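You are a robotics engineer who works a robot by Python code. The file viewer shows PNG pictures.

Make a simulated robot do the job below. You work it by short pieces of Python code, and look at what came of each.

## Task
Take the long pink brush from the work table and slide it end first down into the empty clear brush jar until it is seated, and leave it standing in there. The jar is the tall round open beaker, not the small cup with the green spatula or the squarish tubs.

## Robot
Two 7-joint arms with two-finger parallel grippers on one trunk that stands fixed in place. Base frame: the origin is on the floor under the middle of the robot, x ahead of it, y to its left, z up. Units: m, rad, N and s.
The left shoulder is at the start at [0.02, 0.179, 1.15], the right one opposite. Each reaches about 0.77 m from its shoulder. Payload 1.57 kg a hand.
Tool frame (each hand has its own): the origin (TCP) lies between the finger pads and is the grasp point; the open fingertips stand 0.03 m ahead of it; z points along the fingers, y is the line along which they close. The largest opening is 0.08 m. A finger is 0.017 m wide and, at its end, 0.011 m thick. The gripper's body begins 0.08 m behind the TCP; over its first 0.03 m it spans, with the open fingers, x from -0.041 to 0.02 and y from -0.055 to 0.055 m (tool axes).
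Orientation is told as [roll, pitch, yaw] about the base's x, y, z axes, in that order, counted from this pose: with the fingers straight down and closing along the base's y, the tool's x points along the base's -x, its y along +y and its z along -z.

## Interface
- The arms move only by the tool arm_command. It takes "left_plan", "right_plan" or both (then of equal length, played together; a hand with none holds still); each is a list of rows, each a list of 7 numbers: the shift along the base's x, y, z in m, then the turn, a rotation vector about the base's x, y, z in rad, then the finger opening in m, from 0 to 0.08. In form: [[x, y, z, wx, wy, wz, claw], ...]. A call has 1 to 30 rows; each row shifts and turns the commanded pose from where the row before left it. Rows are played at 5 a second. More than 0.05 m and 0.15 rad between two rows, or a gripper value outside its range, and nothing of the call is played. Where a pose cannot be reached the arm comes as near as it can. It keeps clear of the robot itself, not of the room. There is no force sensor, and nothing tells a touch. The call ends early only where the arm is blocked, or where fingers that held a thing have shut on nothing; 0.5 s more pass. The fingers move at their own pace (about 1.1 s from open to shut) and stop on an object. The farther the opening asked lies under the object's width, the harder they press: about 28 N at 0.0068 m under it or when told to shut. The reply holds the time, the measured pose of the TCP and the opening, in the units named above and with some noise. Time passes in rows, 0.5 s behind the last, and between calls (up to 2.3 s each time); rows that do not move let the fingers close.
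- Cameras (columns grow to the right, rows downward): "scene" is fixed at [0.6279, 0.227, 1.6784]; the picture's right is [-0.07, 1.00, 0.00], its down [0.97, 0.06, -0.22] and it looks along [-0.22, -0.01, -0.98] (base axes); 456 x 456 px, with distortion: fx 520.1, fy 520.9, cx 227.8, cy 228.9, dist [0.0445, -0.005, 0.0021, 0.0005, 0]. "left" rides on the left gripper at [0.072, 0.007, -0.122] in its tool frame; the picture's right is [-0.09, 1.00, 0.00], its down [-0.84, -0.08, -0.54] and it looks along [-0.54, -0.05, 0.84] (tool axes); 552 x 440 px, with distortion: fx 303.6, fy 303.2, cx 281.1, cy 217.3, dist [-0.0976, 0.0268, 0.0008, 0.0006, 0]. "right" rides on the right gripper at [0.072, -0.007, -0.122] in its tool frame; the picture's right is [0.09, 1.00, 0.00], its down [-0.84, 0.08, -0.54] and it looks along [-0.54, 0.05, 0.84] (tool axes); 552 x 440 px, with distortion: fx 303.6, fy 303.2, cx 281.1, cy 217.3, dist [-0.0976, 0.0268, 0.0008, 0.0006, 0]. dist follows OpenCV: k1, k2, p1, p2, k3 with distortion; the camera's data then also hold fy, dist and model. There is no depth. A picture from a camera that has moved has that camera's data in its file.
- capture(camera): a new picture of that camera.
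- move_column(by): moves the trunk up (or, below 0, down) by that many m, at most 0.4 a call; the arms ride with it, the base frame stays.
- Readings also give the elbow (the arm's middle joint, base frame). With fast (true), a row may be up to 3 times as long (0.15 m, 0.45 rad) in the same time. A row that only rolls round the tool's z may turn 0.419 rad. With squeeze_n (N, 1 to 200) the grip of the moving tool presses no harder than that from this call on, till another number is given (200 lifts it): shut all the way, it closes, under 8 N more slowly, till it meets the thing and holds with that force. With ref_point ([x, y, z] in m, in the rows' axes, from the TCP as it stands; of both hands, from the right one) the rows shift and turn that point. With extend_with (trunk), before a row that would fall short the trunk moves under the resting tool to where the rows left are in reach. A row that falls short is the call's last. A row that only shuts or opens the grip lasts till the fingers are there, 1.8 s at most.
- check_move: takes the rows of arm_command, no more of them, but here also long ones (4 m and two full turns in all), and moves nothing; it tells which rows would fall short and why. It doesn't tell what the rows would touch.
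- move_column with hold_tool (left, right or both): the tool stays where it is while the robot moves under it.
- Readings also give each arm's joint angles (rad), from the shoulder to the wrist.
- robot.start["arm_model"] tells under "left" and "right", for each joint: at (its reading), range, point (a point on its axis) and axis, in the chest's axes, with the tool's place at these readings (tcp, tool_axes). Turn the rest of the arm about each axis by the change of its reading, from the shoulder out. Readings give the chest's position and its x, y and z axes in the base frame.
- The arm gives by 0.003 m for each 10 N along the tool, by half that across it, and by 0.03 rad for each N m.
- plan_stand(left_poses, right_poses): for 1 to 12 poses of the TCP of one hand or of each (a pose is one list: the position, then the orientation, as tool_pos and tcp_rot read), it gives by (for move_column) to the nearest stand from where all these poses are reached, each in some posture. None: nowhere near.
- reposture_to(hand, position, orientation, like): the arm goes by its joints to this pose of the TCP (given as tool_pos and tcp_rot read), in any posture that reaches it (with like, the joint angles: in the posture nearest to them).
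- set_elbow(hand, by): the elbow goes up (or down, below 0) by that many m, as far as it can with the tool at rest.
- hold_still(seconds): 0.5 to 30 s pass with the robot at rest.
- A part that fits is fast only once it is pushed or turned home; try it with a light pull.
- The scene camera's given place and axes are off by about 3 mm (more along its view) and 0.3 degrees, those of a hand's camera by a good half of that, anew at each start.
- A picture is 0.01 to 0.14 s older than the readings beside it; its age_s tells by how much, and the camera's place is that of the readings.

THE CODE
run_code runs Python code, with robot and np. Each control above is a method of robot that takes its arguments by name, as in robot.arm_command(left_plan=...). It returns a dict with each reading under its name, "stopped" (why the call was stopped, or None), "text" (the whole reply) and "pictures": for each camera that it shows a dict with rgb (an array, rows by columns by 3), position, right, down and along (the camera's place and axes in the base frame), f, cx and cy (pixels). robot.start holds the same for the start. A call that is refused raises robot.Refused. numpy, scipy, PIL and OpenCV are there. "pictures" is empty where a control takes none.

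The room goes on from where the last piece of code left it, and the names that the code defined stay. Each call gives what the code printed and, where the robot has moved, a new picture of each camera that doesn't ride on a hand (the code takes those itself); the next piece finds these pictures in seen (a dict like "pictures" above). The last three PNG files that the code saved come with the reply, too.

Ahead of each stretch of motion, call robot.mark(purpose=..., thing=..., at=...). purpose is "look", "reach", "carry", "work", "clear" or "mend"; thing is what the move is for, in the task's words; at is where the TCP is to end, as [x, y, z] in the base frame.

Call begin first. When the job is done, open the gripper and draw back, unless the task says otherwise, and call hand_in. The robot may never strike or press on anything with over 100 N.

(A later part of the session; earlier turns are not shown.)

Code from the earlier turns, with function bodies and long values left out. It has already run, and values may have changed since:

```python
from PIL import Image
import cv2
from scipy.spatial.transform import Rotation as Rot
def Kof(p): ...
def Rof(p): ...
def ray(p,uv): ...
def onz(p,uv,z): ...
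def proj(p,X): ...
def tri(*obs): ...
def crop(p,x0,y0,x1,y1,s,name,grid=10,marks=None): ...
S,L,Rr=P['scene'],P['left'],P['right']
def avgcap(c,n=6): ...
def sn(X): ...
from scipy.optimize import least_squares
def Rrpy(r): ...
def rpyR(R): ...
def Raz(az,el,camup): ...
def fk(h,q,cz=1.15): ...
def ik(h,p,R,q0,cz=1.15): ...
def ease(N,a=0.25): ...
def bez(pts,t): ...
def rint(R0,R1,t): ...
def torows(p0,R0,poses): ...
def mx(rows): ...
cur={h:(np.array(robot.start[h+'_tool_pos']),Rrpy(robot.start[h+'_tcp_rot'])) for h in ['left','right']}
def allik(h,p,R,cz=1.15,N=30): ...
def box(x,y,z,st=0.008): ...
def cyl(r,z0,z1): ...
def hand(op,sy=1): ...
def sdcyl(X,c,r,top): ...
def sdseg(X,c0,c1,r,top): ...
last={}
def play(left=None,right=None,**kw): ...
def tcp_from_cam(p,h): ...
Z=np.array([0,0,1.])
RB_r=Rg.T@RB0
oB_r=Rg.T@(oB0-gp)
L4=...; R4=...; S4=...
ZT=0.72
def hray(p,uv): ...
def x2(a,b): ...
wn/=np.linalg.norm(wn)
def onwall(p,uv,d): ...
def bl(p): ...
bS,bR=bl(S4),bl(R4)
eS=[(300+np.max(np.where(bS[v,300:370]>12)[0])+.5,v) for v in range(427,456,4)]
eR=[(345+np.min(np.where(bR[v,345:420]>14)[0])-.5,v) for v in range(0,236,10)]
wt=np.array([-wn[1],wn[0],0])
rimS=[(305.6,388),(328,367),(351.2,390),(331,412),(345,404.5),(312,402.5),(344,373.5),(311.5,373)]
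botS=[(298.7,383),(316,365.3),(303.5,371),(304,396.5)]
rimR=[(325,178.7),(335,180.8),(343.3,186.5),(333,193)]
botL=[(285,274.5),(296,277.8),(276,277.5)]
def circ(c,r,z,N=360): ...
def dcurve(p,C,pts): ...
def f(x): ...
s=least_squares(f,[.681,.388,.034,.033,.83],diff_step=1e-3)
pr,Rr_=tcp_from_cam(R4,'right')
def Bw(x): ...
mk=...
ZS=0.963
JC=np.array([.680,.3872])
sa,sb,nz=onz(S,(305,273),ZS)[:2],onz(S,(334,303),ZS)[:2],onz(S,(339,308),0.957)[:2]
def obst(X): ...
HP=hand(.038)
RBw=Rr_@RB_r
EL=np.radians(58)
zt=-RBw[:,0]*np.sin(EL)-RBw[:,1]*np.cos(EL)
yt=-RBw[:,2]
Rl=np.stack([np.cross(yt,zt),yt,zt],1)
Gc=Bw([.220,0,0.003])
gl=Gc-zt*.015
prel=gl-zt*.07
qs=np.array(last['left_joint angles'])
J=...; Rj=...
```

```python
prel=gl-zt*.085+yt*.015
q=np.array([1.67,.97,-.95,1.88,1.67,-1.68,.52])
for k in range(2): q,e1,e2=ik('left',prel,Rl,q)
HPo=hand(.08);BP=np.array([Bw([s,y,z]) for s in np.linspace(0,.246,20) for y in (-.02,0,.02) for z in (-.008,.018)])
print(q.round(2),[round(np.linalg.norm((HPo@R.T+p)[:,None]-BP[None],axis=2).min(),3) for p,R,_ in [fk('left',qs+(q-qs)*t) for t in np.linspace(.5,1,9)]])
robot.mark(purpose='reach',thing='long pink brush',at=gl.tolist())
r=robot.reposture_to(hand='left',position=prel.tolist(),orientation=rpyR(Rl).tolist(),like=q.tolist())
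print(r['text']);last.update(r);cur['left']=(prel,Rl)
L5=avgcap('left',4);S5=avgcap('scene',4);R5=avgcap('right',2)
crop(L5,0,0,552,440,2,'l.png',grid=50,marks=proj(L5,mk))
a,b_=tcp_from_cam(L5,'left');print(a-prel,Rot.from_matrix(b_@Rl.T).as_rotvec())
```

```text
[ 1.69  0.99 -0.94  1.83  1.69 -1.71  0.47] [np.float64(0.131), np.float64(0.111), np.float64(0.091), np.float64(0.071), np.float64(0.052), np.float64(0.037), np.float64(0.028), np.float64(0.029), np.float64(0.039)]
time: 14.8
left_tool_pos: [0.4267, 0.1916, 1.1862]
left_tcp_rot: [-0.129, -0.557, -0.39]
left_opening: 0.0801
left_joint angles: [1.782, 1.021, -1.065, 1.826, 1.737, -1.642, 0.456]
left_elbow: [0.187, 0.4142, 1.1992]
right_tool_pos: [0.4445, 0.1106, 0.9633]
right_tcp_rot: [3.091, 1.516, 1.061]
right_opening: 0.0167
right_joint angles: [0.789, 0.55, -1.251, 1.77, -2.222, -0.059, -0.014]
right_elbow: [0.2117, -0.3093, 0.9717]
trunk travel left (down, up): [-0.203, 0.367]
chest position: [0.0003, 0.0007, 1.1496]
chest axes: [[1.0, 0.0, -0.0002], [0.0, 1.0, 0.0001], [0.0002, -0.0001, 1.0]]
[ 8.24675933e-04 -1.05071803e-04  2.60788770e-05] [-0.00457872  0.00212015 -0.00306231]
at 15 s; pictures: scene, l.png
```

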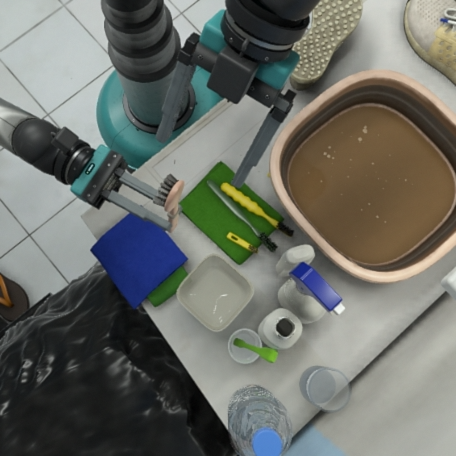

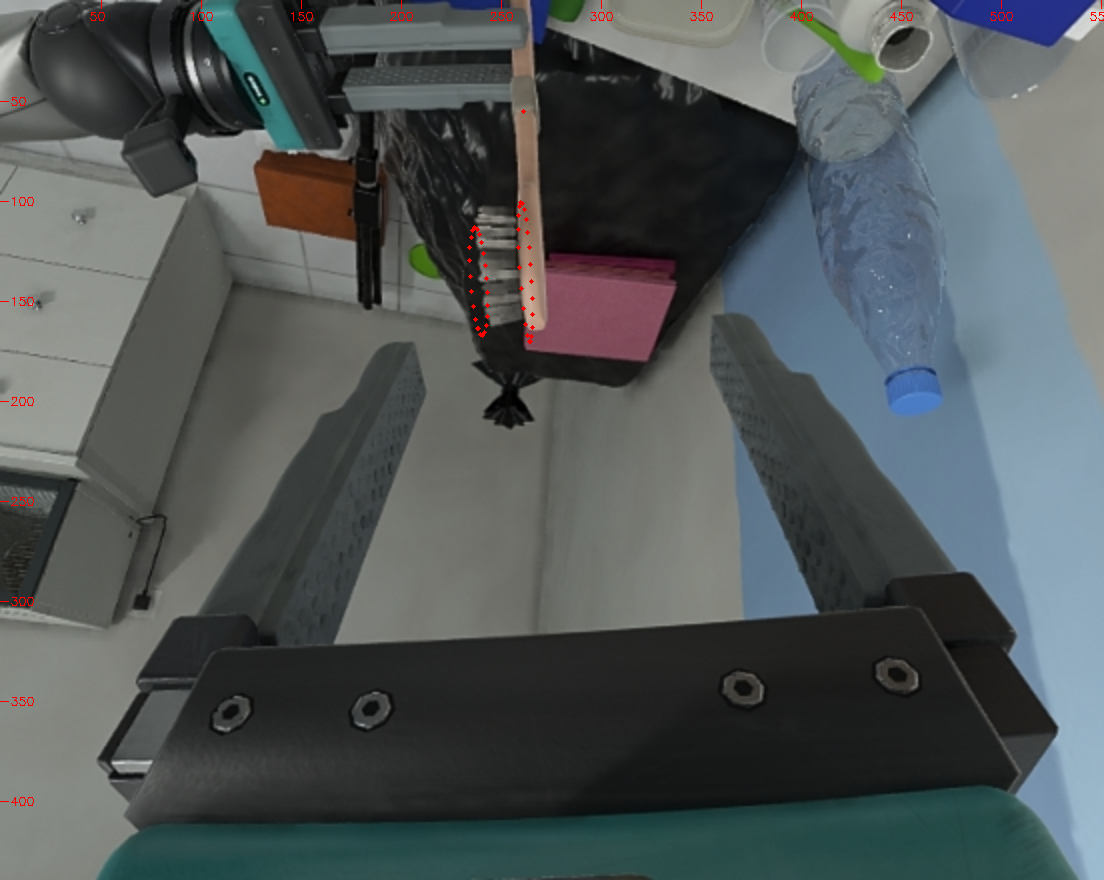

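```python
crop(L5,215,0,305,180,6,'l.png')
oBw=Bw([0,0,0])
def inB(p,uv,y=0):
    o,d=ray(p,uv);o=RBw.T@(o-oBw);d=RBw.T@d;return (o+d*(y-o[1])/d[1]).round(4)
for uv in [(267,165),(272.5,150),(271.5,125),(269.5,100),(261,150),(259,120),(243,160),(241,137),(238.5,105),(257,80),(267.5,80),(255,50),(268,50)]: print(uv,inB(L5,uv))
# wall from the blue border seen by the left camera
bL=bl(L5)
eL=[(470+np.max(np.where(bL[v,470:552]>10)[0])+.5,v) for v in range(55,210,15)]
for d in [0.79,0.80,0.81,0.82,0.83]:
    A=np.array([onwall(L5,x,d) for x in eL]);B=np.array([onwall(R4,x,d) for x in eR])[::-1]
    print(d,A[:,2].round(2),(A@wt-np.interp(A[:,2],B[:,2],B@wt)).round(3))
crop(L5,440,0,552,80,9,'r.png',marks=proj(L5,circ(JC,.034,.8283,40)))
```

```text
(267, 165) [ 0.2442  0.     -0.0028]
(272.5, 150) [ 0.2312  0.     -0.0072]
(271.5, 125) [ 0.2069 -0.     -0.0071]
(269.5, 100) [ 0.1796  0.     -0.0062]
(261, 150) [0.2303 0.     0.0013]
(259, 120) [0.2005 0.     0.0026]
(243, 160) [0.2379 0.     0.0147]
(241, 137) [0.2161 0.     0.0166]
(238.5, 105) [0.1818 0.     0.0194]
(257, 80) [0.154 0.    0.004]
(267.5, 80) [ 0.1553  0.     -0.005 ]
(255, 50) [0.1122 0.     0.0058]
(268, 50) [ 0.1143  0.     -0.0063]
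0.79 [0.81 0.84 0.88 0.9  0.93 0.96 0.99 1.01 1.03 1.06 1.08] [0.005 0.005 0.005 0.005 0.005 0.005 0.005 0.005 0.006 0.006 0.005]
0.8 [0.79 0.83 0.87 0.9  0.93 0.95 0.98 1.   1.03 1.05 1.07] [ 0.    -0.001  0.    -0.001  0.    -0.001 -0.001 -0.001  0.001 -0.
 -0.001]
0.81 [0.78 0.82 0.86 0.89 0.92 0.95 0.97 1.   1.02 1.05 1.07] [-0.005 -0.008 -0.005 -0.007 -0.006 -0.006 -0.007 -0.007 -0.005 -0.007
 -0.007]
0.82 [0.77 0.81 0.85 0.88 0.91 0.94 0.97 0.99 1.02 1.04 1.06] [-0.011 -0.015 -0.01  -0.013 -0.012 -0.012 -0.013 -0.014 -0.011 -0.011
 -0.013]
0.83 [0.76 0.8  0.84 0.87 0.9  0.93 0.96 0.98 1.01 1.04 1.06] [-0.016 -0.021 -0.016 -0.019 -0.019 -0.017 -0.019 -0.02  -0.017 -0.016
 -0.019]
at 15 s; pictures: l.png, r.png
```

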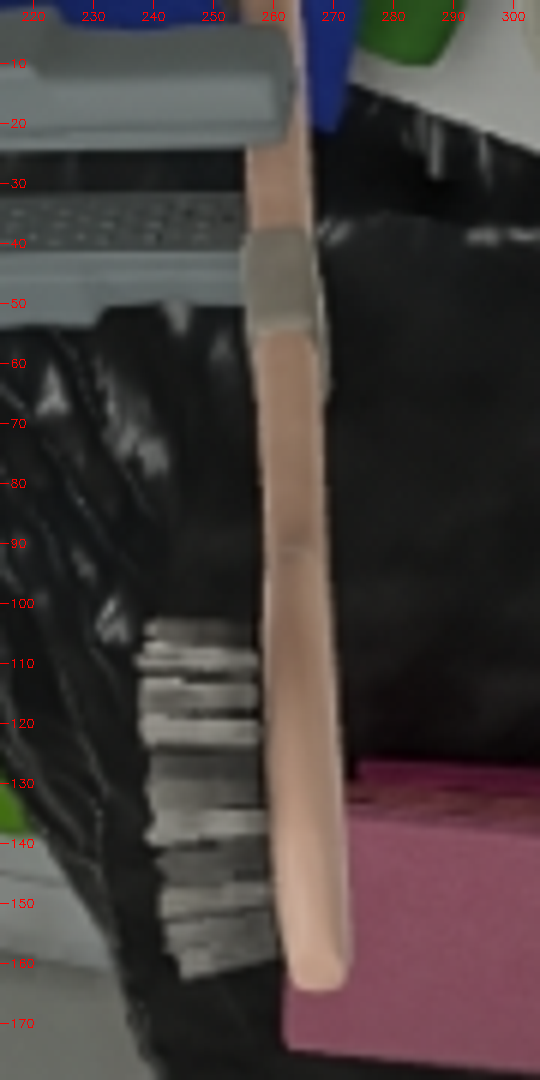

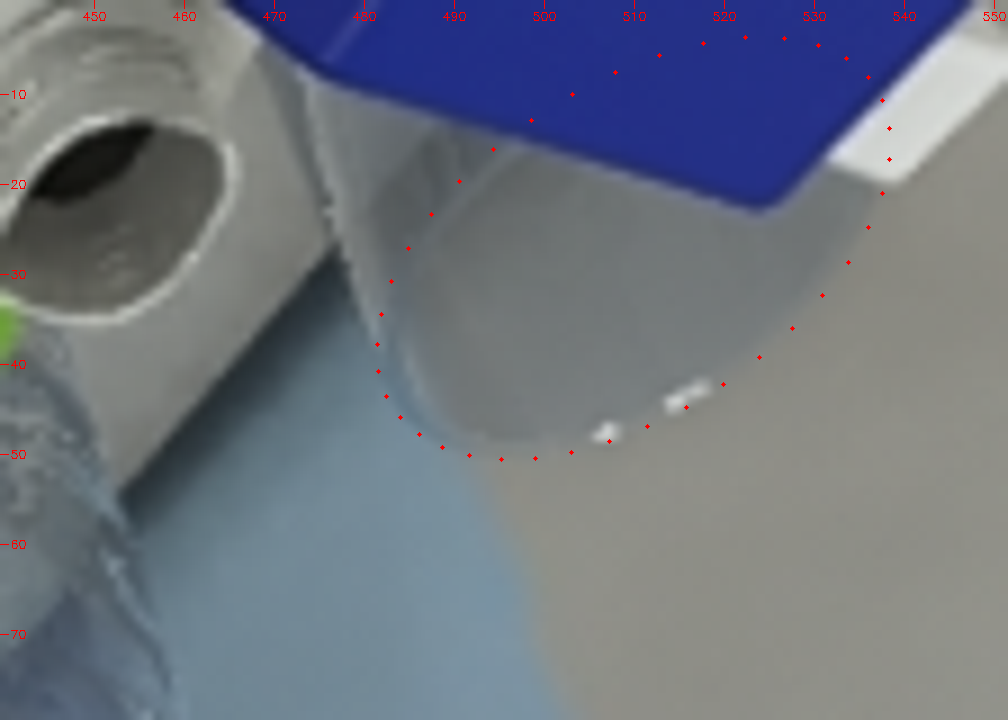

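```python
RBw2=RBw@Rot.from_rotvec([0,np.radians(1.0),0]).as_matrix()
zt=-RBw2[:,0]*np.sin(EL)-RBw2[:,1]*np.cos(EL); yt=-RBw2[:,2]
Rl2=np.stack([np.cross(yt,zt),yt,zt],1)
Gc=Bw([.217,0,0.0042]); gl=Gc-zt*.014
cur['left']=(prel+[.0008,0,0],Rl)
p0=cur['left'][0]
ps=[(bez([p0,gl-zt*.055,gl],t),rint(Rl,Rl2,t),0.08-0.036*min(1,t*1.2)) for t in ease(7,.35)]+[(gl,Rl2,0.0)]
robot.mark(purpose='reach',thing='long pink brush',at=gl.tolist())
r=play(left=ps,squeeze_n=14)
L6=avgcap('left',3);S6=avgcap('scene',3);R6=avgcap('right',3)
crop(L6,0,0,552,440,2,'l.png',grid=50)
crop(R6,0,0,552,440,2,'r.png',grid=50)
crop(S6,100,130,240,250,8,'s.png')
```

```text
left err [-0.001  -0.0005  0.0002] [-0.003 -0.002 -0.004]
None
time: 17.8
left_tool_pos: [0.4544, 0.1487, 1.1128]
left_tcp_rot: [-0.146, -0.56, -0.384]
left_opening: 0.0209
left_joint angles: [1.614, 0.962, -1.133, 1.897, 1.58, -1.459, 0.527]
left_elbow: [0.2055, 0.4025, 1.1689]
right_tool_pos: [0.4442, 0.1108, 0.9632]
right_tcp_rot: [3.093, 1.518, 1.064]
right_opening: 0.0167
right_joint angles: [0.789, 0.55, -1.251, 1.77, -2.222, -0.059, -0.012]
right_elbow: [0.2117, -0.3093, 0.9717]
left joints allow a turn about the tool's z of: [3.491, -2.443]
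trunk travel left (down, up): [-0.203, 0.367]
chest position: [0.0001, 0.0008, 1.1496]
chest axes: [[1.0, 0.0, 0.0], [0.0, 1.0, 0.0], [0.0, 0.0, 1.0]]
at 18 s; pictures: scene, l.png, r.png, s.png
```

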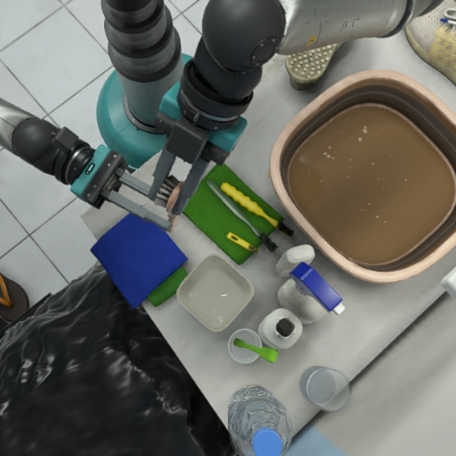

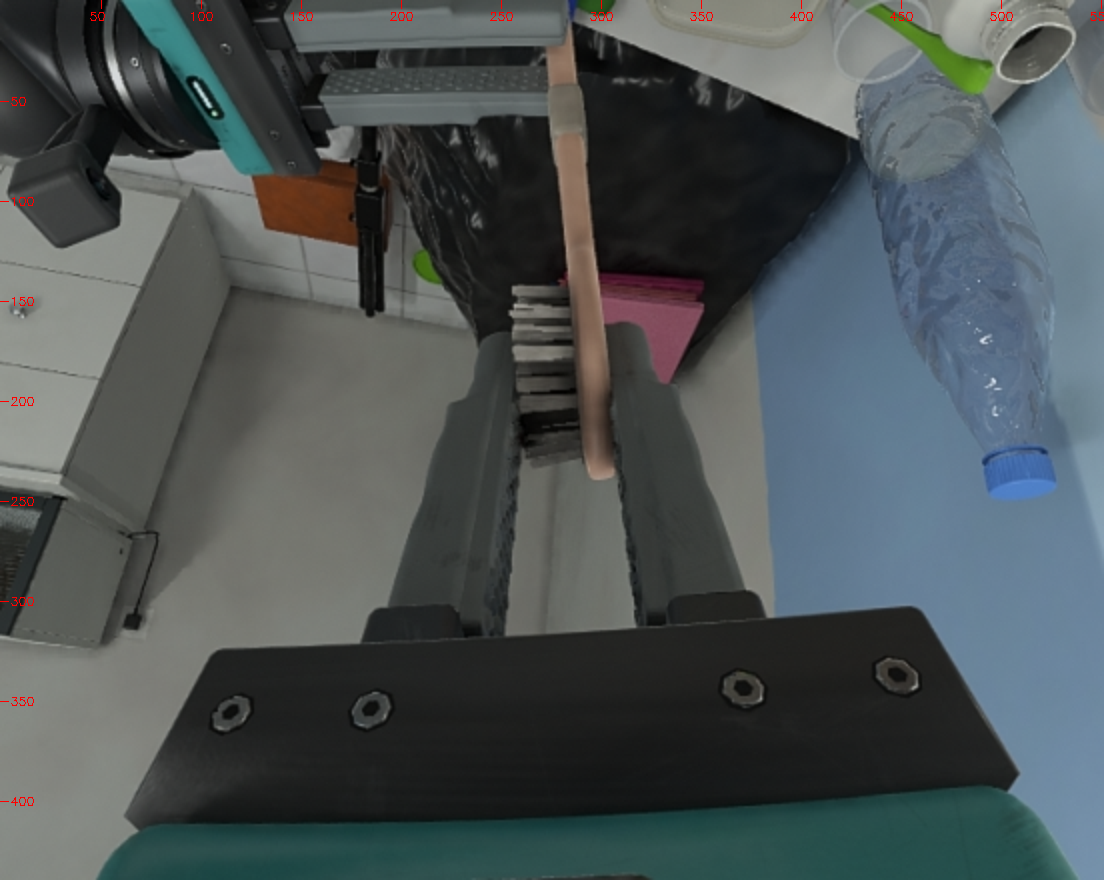

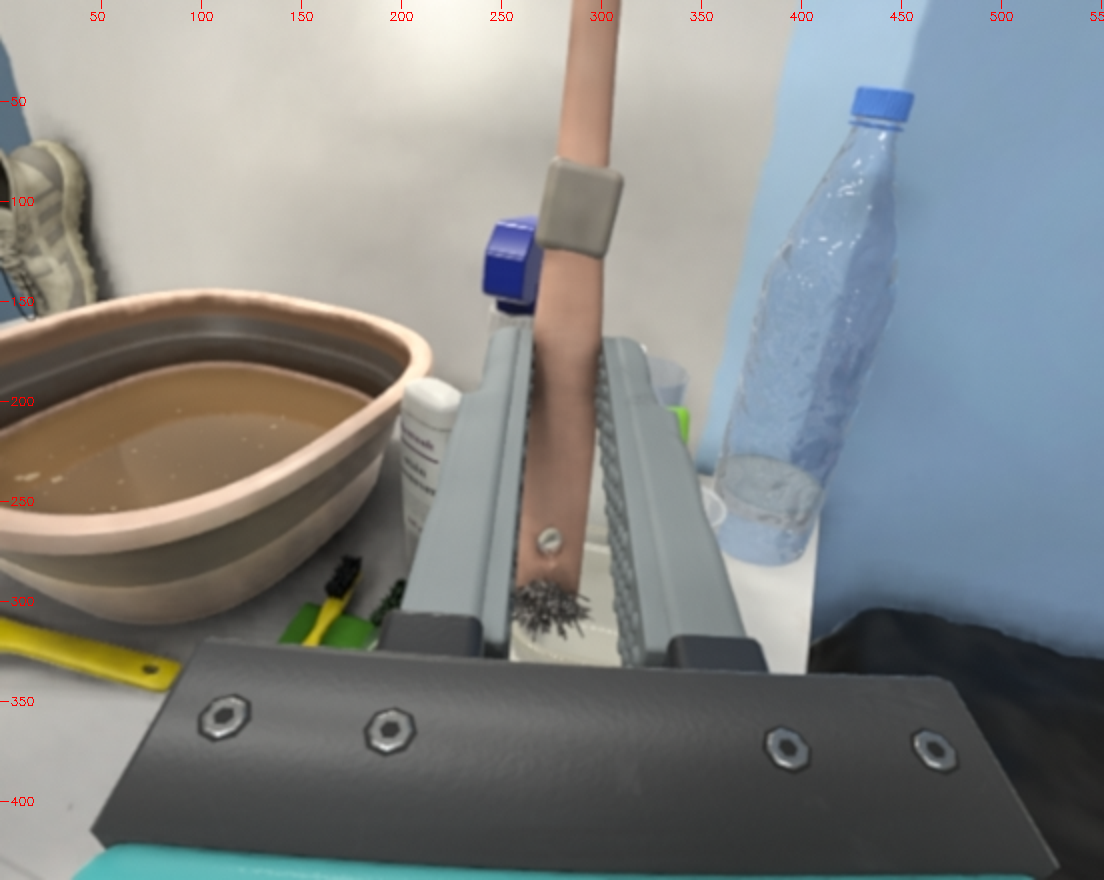

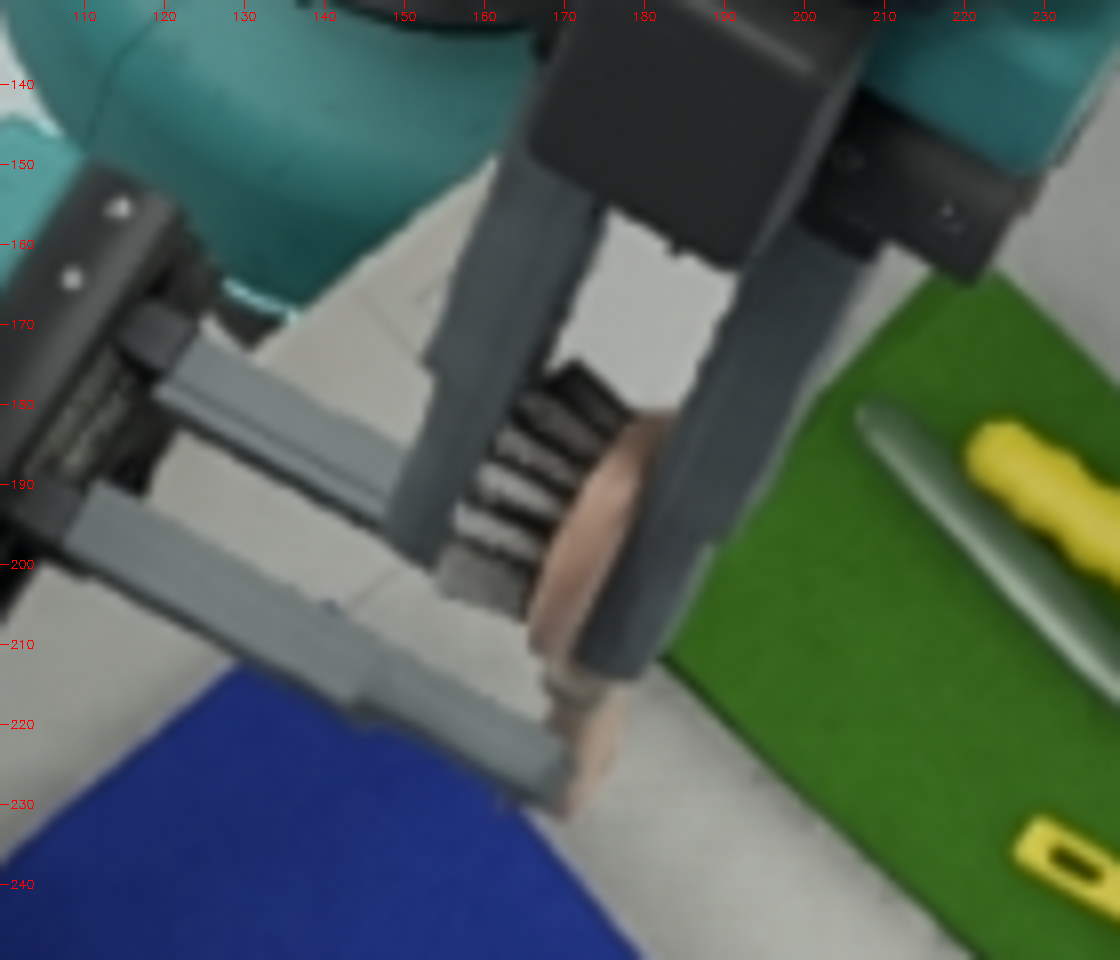

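```python
p0,R0=cur['right']
back=p0-R0[:,2]*.07+R0[:,1]*.05+Z*.01
ps=[(p0,R0,0.045)]+[(bez([p0,p0-R0[:,2]*.05,back],t),R0,0.045+0.035*t) for t in ease(6,.4)]
robot.mark(purpose='clear',thing='long pink brush',at=back.tolist())
r=play(right=ps)
L7=avgcap('left',3);S7=avgcap('scene',4);R7=avgcap('right',4)
ax=[Bw([s,0,0]) for s in [0,.0265,.1215]]
crop(R7,0,0,552,440,2,'r.png',grid=50,marks=np.vstack([proj(R7,ax),proj(R7,circ(JC,.034,.8283,20))]))
crop(S7,130,160,210,250,10,'s.png',marks=proj(S7,ax))
crop(L7,0,0,552,440,2,'l.png',grid=50,marks=proj(L7,ax))
```

```text
right err [-0.0011 -0.0007 -0.0002] [ 0.    -0.003  0.002]
None
time: 20.1
left_tool_pos: [0.4545, 0.1484, 1.1131]
left_tcp_rot: [-0.145, -0.56, -0.384]
left_opening: 0.0208
left_joint angles: [1.614, 0.962, -1.134, 1.897, 1.58, -1.459, 0.527]
left_elbow: [0.2055, 0.4025, 1.1689]
right_tool_pos: [0.4564, 0.0253, 0.9697]
right_tcp_rot: [3.093, 1.517, 1.07]
right_opening: 0.0774
right_joint angles: [1.03, 0.806, -1.522, 1.784, -2.328, -0.318, 0.298]
right_elbow: [0.2115, -0.3704, 1.0367]
right joints allow a turn about the tool's z of: [2.967, -3.665]
trunk travel left (down, up): [-0.203, 0.367]
chest position: [0.0001, 0.0008, 1.1499]
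chest axes: [[1.0, 0.0, 0.0], [0.0, 1.0, 0.0], [0.0, 0.0, 1.0]]
at 20 s; pictures: scene, r.png, s.png, l.png
```

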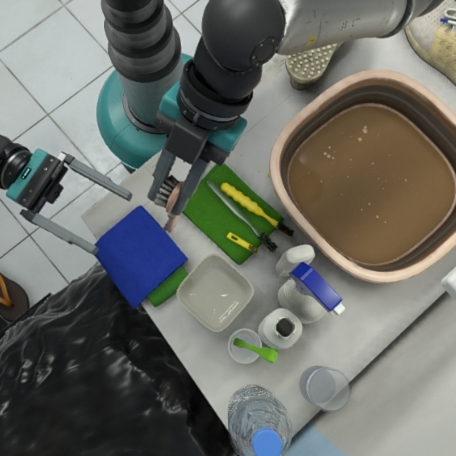

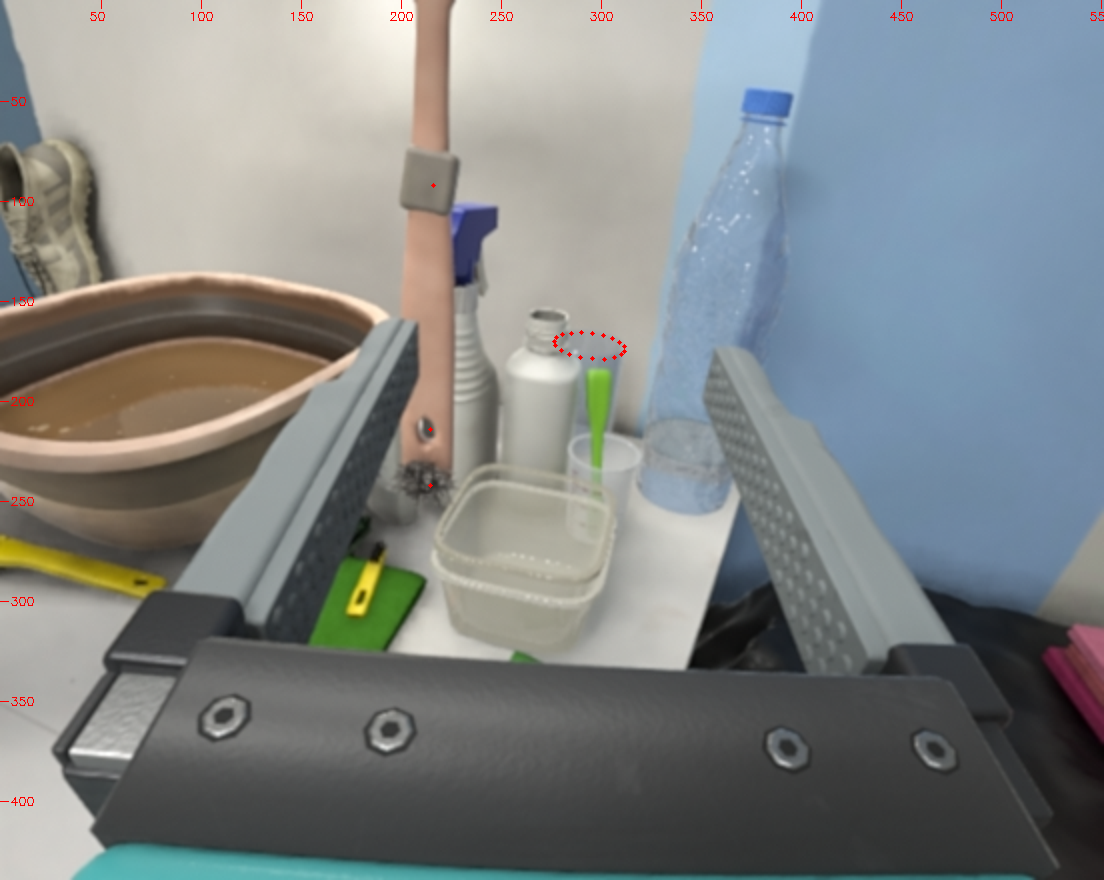

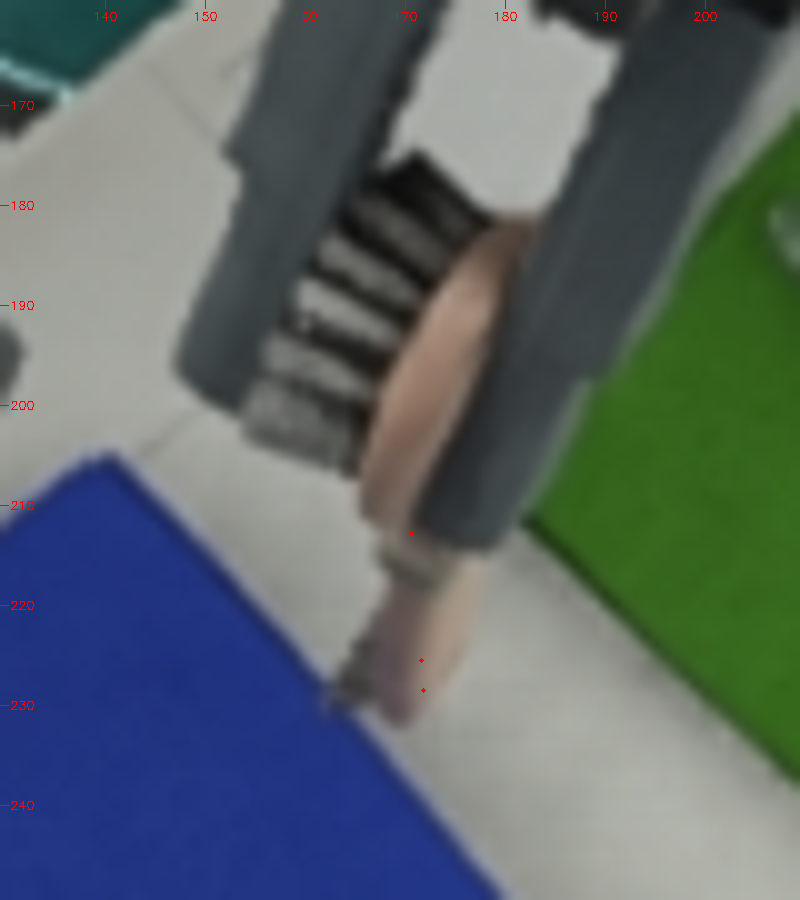

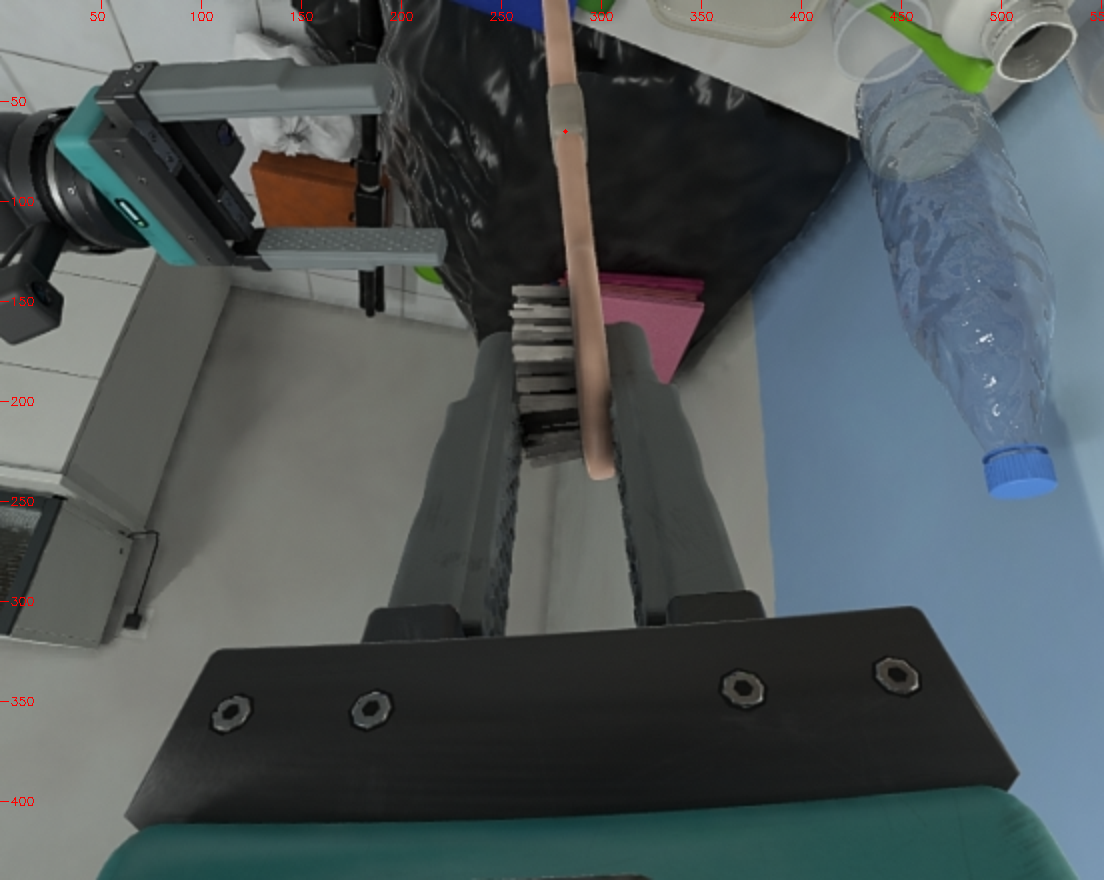

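```python
pl,Rlm=tcp_from_cam(L7,'left'); print(pl-cur['left'][0],Rot.from_matrix(Rlm@cur['left'][1].T).as_rotvec())
pl,Rlm=np.array(last['left_tool_pos']),Rrpy(last['left_tcp_rot'])
oB_l=Rlm.T@(Bw([0,0.001,0.0015])-pl); RB_l=Rlm.T@RBw2
print(oB_l,RB_l.round(3))
def jarpose(az,ld,lean,off,z):
    e=np.array([np.cos(np.radians(ld)),np.sin(np.radians(ld)),0]);Q=Rot.from_rotvec(np.cross([0,0,1],e)*np.radians(lean)).as_matrix()
    a=np.radians(az);f_=np.array([np.cos(a),np.sin(a),0])
    RB=Q@np.stack([Z,-f_,np.cross(Z,-f_)],1);R=RB@RB_l.T
    return np.r_[JC,z]+e*off-R@oB_l,R
BPl=np.array([oB_l+RB_l@[s,y,z] for s in np.linspace(0,.24,25) for y in ((-.02,.02) if s>.19 else (-.012,.012)) for z in (-.005,.018)])
for az,ld in [(20,135),(28,138),(35,140)]:
    J,Rj=jarpose(az,ld,7.5,.011,.724);A_,_=jarpose(az,ld,7.5,.005,.845)
    p0,R0=cur['left'];T0=p0+R0@oB_l;T1=A_+Rj@oB_l
    ps=[]
    for t in ease(16,.3):
        R=rint(R0,Rj,min(1,t*1.1));T=bez([T0,[.52,.19,.95],[.635,.31,.965],T1+[-.008,-.006,.06],T1],t);ps.append((T-R@oB_l,R,0.0))
    print(az,ld,mx(torows(p0,R0,ps)),{k:round(v,3) for k,v in obst(HP@Rj.T+J).items()})
    oo=[obst(np.vstack([HP,BPl])@R.T+p) for p,R,_ in ps];print({k:round(min(o[k] for o in oo),3) for k in oo[0]})
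    print([round(np.linalg.norm(p-R[:,2]*.21-[.02,.18,1.15]),3) for p,R,_ in ps[8:]+[(J,Rj,0)]])
    print(robot.check_move(left_plan=torows(p0,R0,ps+[(J,Rj,0)]))['text'])
```

```text
[-3.99773104e-05 -1.93115428e-03  1.62173879e-04] [-0.00061551 -0.00277858 -0.00531829]
[0.11614261 0.00786237 0.19771294] [[-0.532  0.847 -0.003]
 [-0.001 -0.004 -1.   ]
 [-0.847 -0.532  0.003]]
20 135 (16, np.float64(0.041), np.float64(0.079)) {'spray': np.float64(0.026), 'sbody': np.float64(0.106), 'white': np.float64(0.074), 'water': np.float64(0.063), 'basin': np.float64(0.137), 'wall': np.float64(0.013)}
{'spray': np.float64(0.053), 'sbody': np.float64(0.073), 'white': np.float64(0.025), 'water': np.float64(0.035), 'basin': np.float64(0.141), 'wall': np.float64(0.013)}
[np.float64(0.532), np.float64(0.544), np.float64(0.551), np.float64(0.554), np.float64(0.554), np.float64(0.556), np.float64(0.556), np.float64(0.556), np.float64(0.547)]
every row is in reach
28 138 (16, np.float64(0.0409), np.float64(0.093)) {'spray': np.float64(0.024), 'sbody': np.float64(0.103), 'white': np.float64(0.077), 'water': np.float64(0.063), 'basin': np.float64(0.135), 'wall': np.float64(0.018)}
{'spray': np.float64(0.053), 'sbody': np.float64(0.073), 'white': np.float64(0.025), 'water': np.float64(0.035), 'basin': np.float64(0.141), 'wall': np.float64(0.017)}
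[np.float64(0.529), np.float64(0.541), np.float64(0.549), np.float64(0.553), np.float64(0.554), np.float64(0.555), np.float64(0.555), np.float64(0.555), np.float64(0.545)]
every row is in reach
35 140 (16, np.float64(0.0409), np.float64(0.105)) {'spray': np.float64(0.023), 'sbody': np.float64(0.1), 'white': np.float64(0.08), 'water': np.float64(0.063), 'basin': np.float64(0.132), 'wall': np.float64(0.021)}
{'spray': np.float64(0.054), 'sbody': np.float64(0.073), 'white': np.float64(0.026), 'water': np.float64(0.035), 'basin': np.float64(0.142), 'wall': np.float64(0.021)}
[np.float64(0.527), np.float64(0.54), np.float64(0.549), np.float64(0.554), np.float64(0.557), np.float64(0.558), np.float64(0.558), np.float64(0.558), np.float64(0.547)]
every row is in reach
at 20 s; pictures: scene
```

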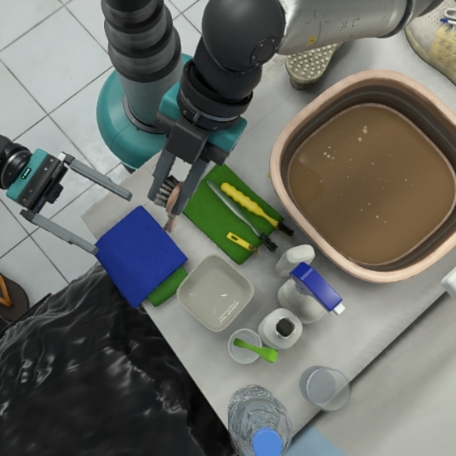

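```python
AZ,LD,LN=27,142,7.5
J,Rj=jarpose(AZ,LD,LN,.011,.724);A_,_=jarpose(AZ,LD,LN,.005,.845)
p0,R0=cur['left'];T0=p0+R0@oB_l;T1=A_+Rj@oB_l
ps=[]
for t in ease(17,.3):
    R=rint(R0,Rj,min(1,t*1.1));T=bez([T0,[.52,.195,.955],[.632,.315,.972],T1+[-.010,-.006,.06],T1],t);ps.append((T-R@oB_l,R,0.0))
oo=[obst(np.vstack([HP,BPl])@R.T+p) for p,R,_ in ps];cl={k:round(min(o[k] for o in oo),3) for k in oo[0]};print(cl,obst(HP@Rj.T+J))
c=robot.check_move(left_plan=torows(p0,R0,ps+[(J,Rj,0)]))['text'];print(c)
if 'every row' in c and min(cl.values())>.015:
    robot.mark(purpose='carry',thing='long pink brush',at=J.tolist())
    r=play(left=ps)
    L8=avgcap('left',3);S8=avgcap('scene',4);R8=avgcap('right',4)
    pl,Rlm=np.array(last['left_tool_pos']),Rrpy(last['left_tcp_rot'])
    ax=[pl+Rlm@(oB_l+RB_l@[s,0,0]) for s in [0,.0265,.1215]];print(ax)
    M=np.vstack([ax,circ(JC,.034,.8283,20)])
    crop(R8,200,20,400,240,5,'r.png',grid=20,marks=proj(R8,M))
    crop(S8,280,320,420,456,8,'s.png',marks=proj(S8,M))
    crop(L8,0,0,552,440,2,'l.png',grid=50,marks=proj(L8,M))
```

```text
{'spray': np.float64(0.051), 'sbody': np.float64(0.073), 'white': np.float64(0.027), 'water': np.float64(0.038), 'basin': np.float64(0.14), 'wall': np.float64(0.019)} {'spray': np.float64(0.0222598621351352), 'sbody': np.float64(0.10134263358204348), 'white': np.float64(0.07361096018272077), 'water': np.float64(0.06237927413039845), 'basin': np.float64(0.1339260722215662), 'wall': np.float64(0.01996660743341716)}
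every row is in reach
left err [ 0.0001 -0.0009  0.0002] [ 0.002 -0.001 -0.001]
None
time: 24.0
left_tool_pos: [0.6499, 0.3979, 1.073]
left_tcp_rot: [-0.144, -0.614, 0.546]
left_opening: 0.0208
left_joint angles: [1.653, 0.618, -1.243, 0.613, 1.133, -1.232, 0.473]
left_elbow: [0.2692, 0.3231, 1.1779]
right_tool_pos: [0.4565, 0.0255, 0.9694]
right_tcp_rot: [3.093, 1.517, 1.07]
right_opening: 0.0774
right_joint angles: [1.03, 0.808, -1.518, 1.787, -2.325, -0.312, 0.297]
right_elbow: [0.2117, -0.3711, 1.0361]
left joints allow a turn about the tool's z of: [3.491, -2.618]
trunk travel left (down, up): [-0.203, 0.367]
chest position: [0.0003, -0.0007, 1.1487]
chest axes: [[1.0, 0.0, -0.0001], [0.0, 1.0, 0.0], [0.0001, 0.0, 1.0]]
[array([0.67636223, 0.38988433, 0.84523515]), array([0.67361546, 0.39195279, 0.87151112]), array([0.66376858, 0.39936806, 0.965708  ])]
at 24 s; pictures: scene, r.png, s.png, l.png
```

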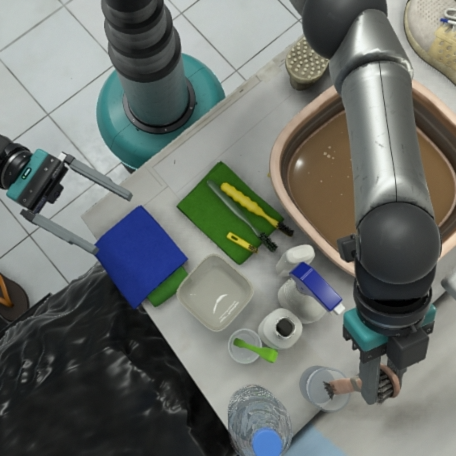

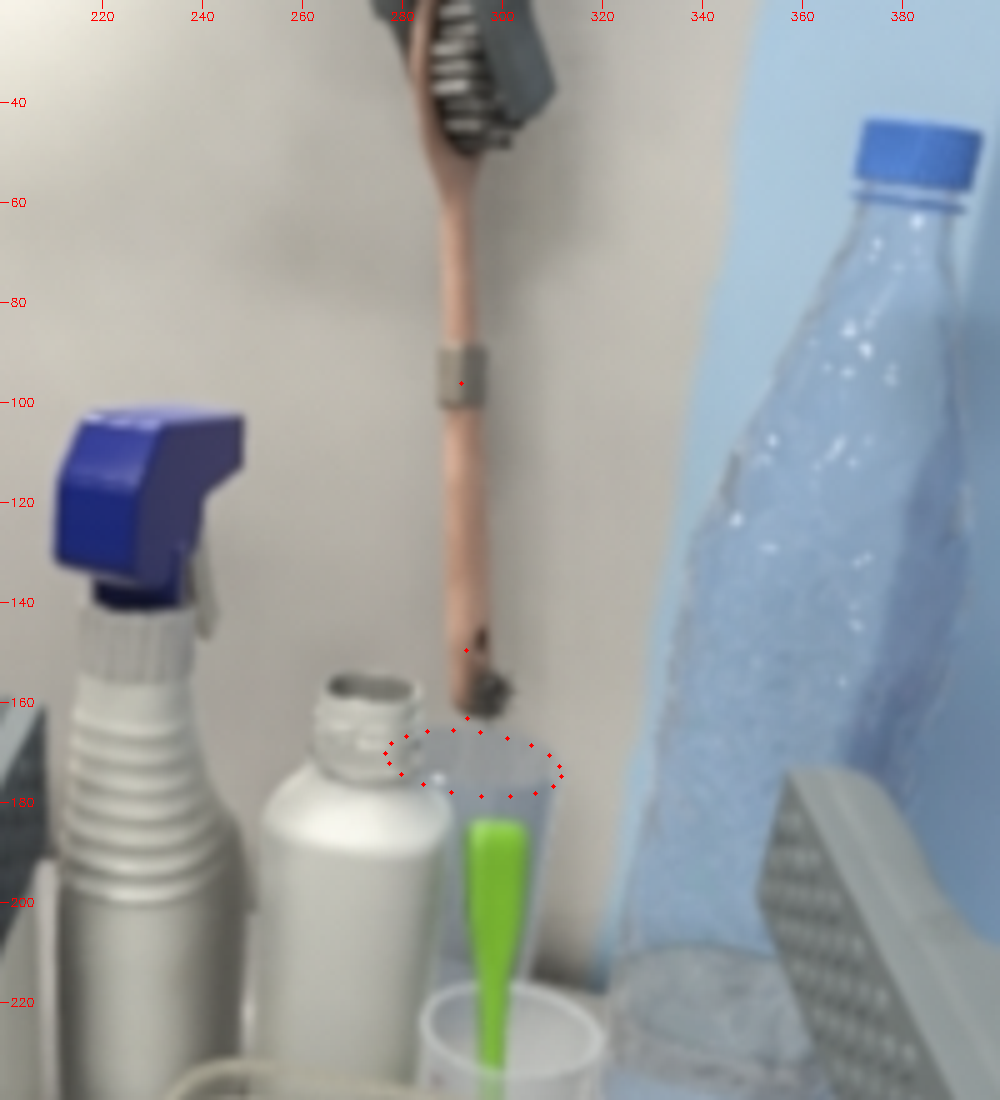

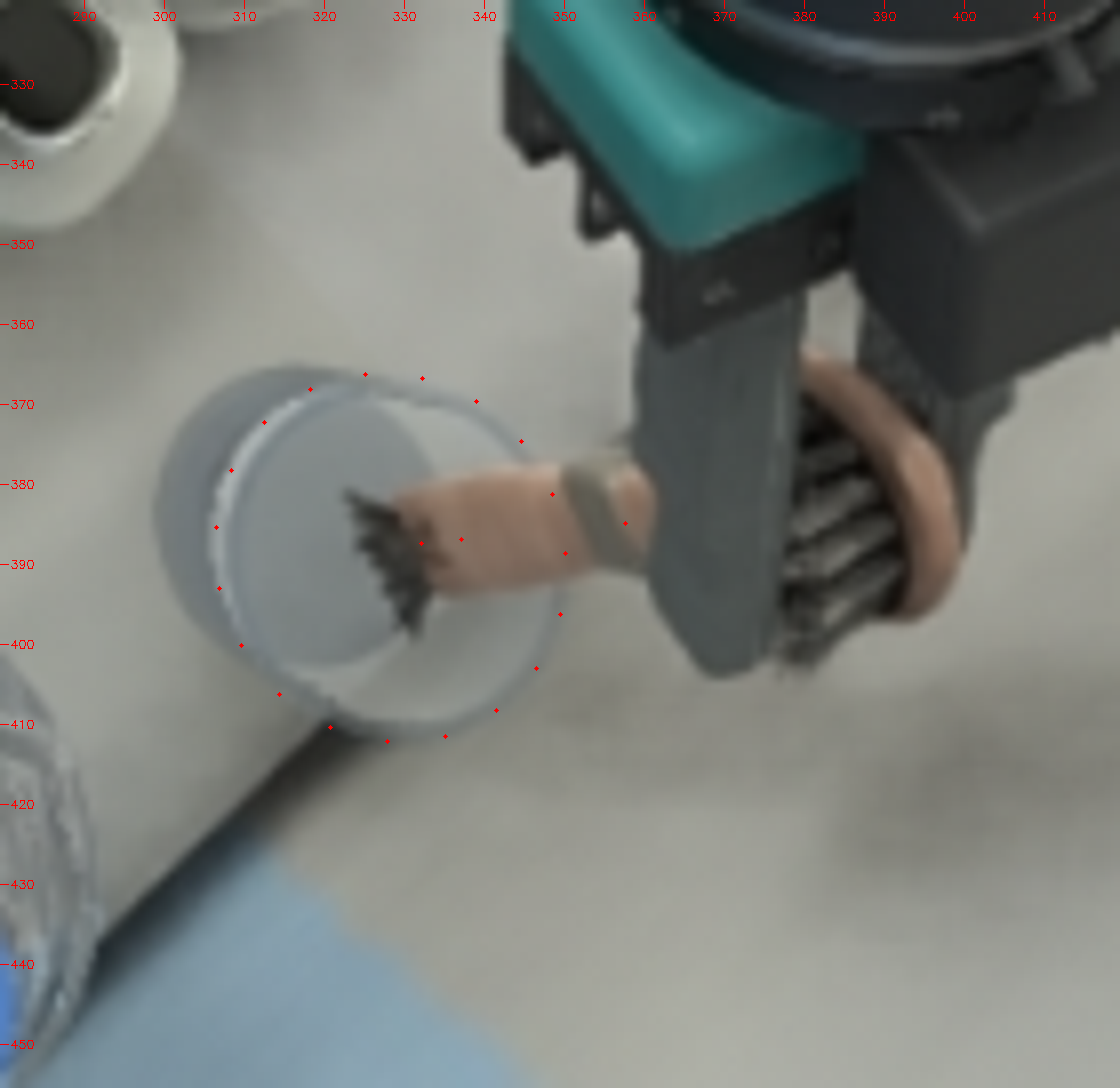

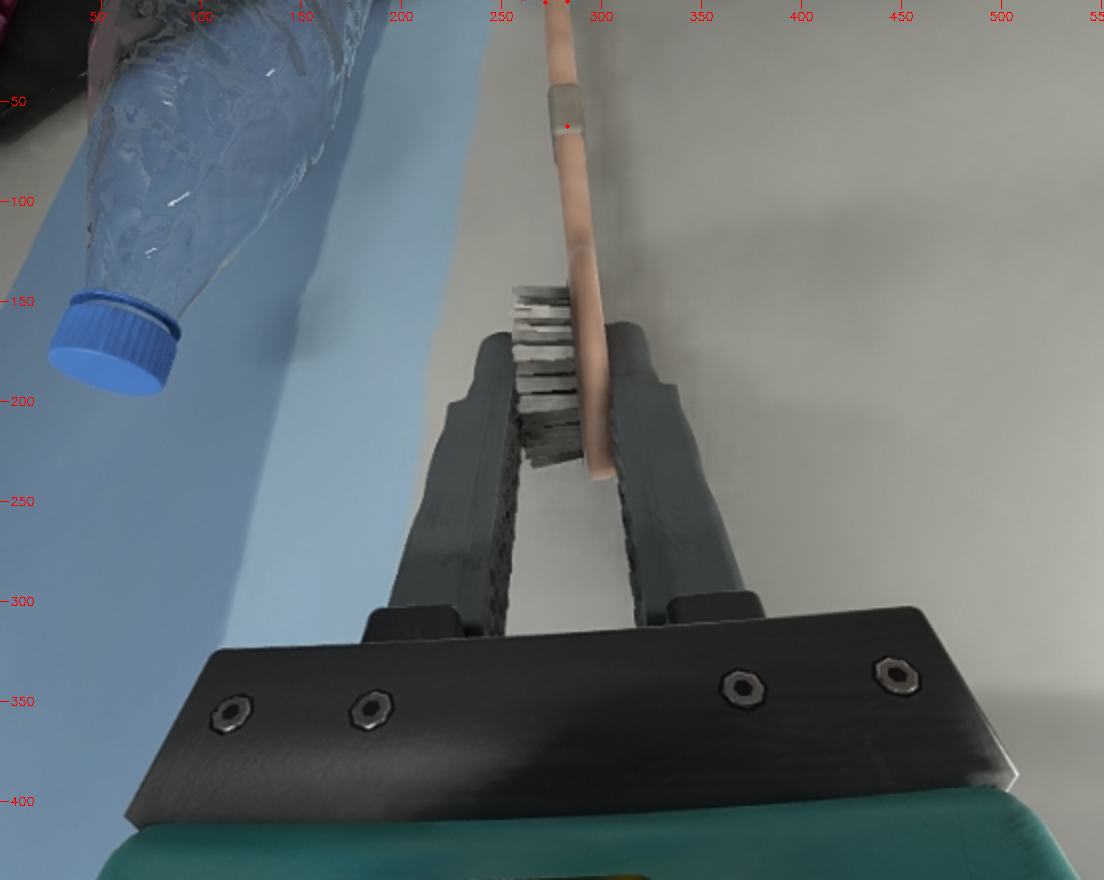

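```python
J,_=jarpose(AZ,LD,LN,.009,.7215)
p0=cur['left'][0]
ts=[.04,.14,.28,.44,.59,.72,.83,.905,.955,.985,1]
ps=[(p0+(J-p0)*t,Rj,0.0) for t in ts]
print(obst(HP@Rj.T+J))
robot.mark(purpose='carry',thing='long pink brush',at=J.tolist())
r=play(left=ps)
L9=avgcap('left',4);S9=avgcap('scene',4);R9=avgcap('right',4)
pl,Rlm=np.array(last['left_tool_pos']),Rrpy(last['left_tcp_rot'])
ax=[pl+Rlm@(oB_l+RB_l@[s,0,0]) for s in [0,.0265,.1215]];print(ax)
M=np.vstack([ax,circ(JC,.034,.8283,20)])
crop(R9,200,40,400,260,5,'r.png',grid=20,marks=proj(R9,M))
crop(S9,280,320,420,456,8,'s.png',marks=proj(S9,M))
Image.fromarray(np.hstack([L8['rgb'][0:260,220:350],L9['rgb'][0:260,220:350]])).resize((1040,1040),Image.BICUBIC).save('l.png')
```

```text
{'spray': np.float64(0.019736486232227457), 'sbody': np.float64(0.10045711136262003), 'white': np.float64(0.07260615618358304), 'water': np.float64(0.06050317731022368), 'basin': np.float64(0.13402177282944716), 'wall': np.float64(0.01971725420739323)}
left err [-0.0016 -0.0007  0.0068] [ 0.    -0.007 -0.003]
None
time: 26.3
left_tool_pos: [0.645, 0.4006, 0.9561]
left_tcp_rot: [-0.15, -0.618, 0.547]
left_opening: 0.0208
left_joint angles: [1.428, 0.707, -1.316, 0.759, 1.15, -1.009, 0.6]
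left_elbow: [0.2566, 0.3479, 1.1227]
right_tool_pos: [0.4568, 0.0246, 0.9694]
right_tcp_rot: [3.08, 1.517, 1.056]
right_opening: 0.0774
right_joint angles: [1.03, 0.808, -1.518, 1.787, -2.325, -0.312, 0.297]
right_elbow: [0.2117, -0.3711, 1.0361]
left joints allow a turn about the tool's z of: [3.665, -2.443]
trunk travel left (down, up): [-0.203, 0.367]
chest position: [-0.0002, -0.0001, 1.1491]
chest axes: [[1.0, 0.0, 0.001], [0.0, 1.0, 0.0005], [-0.001, -0.0005, 1.0]]
[array([0.67279929, 0.39203812, 0.72851436]), array([0.6699011 , 0.39416884, 0.75476909]), array([0.65951136, 0.40180728, 0.84888979])]
at 26 s; pictures: scene, r.png, s.png, l.png
```

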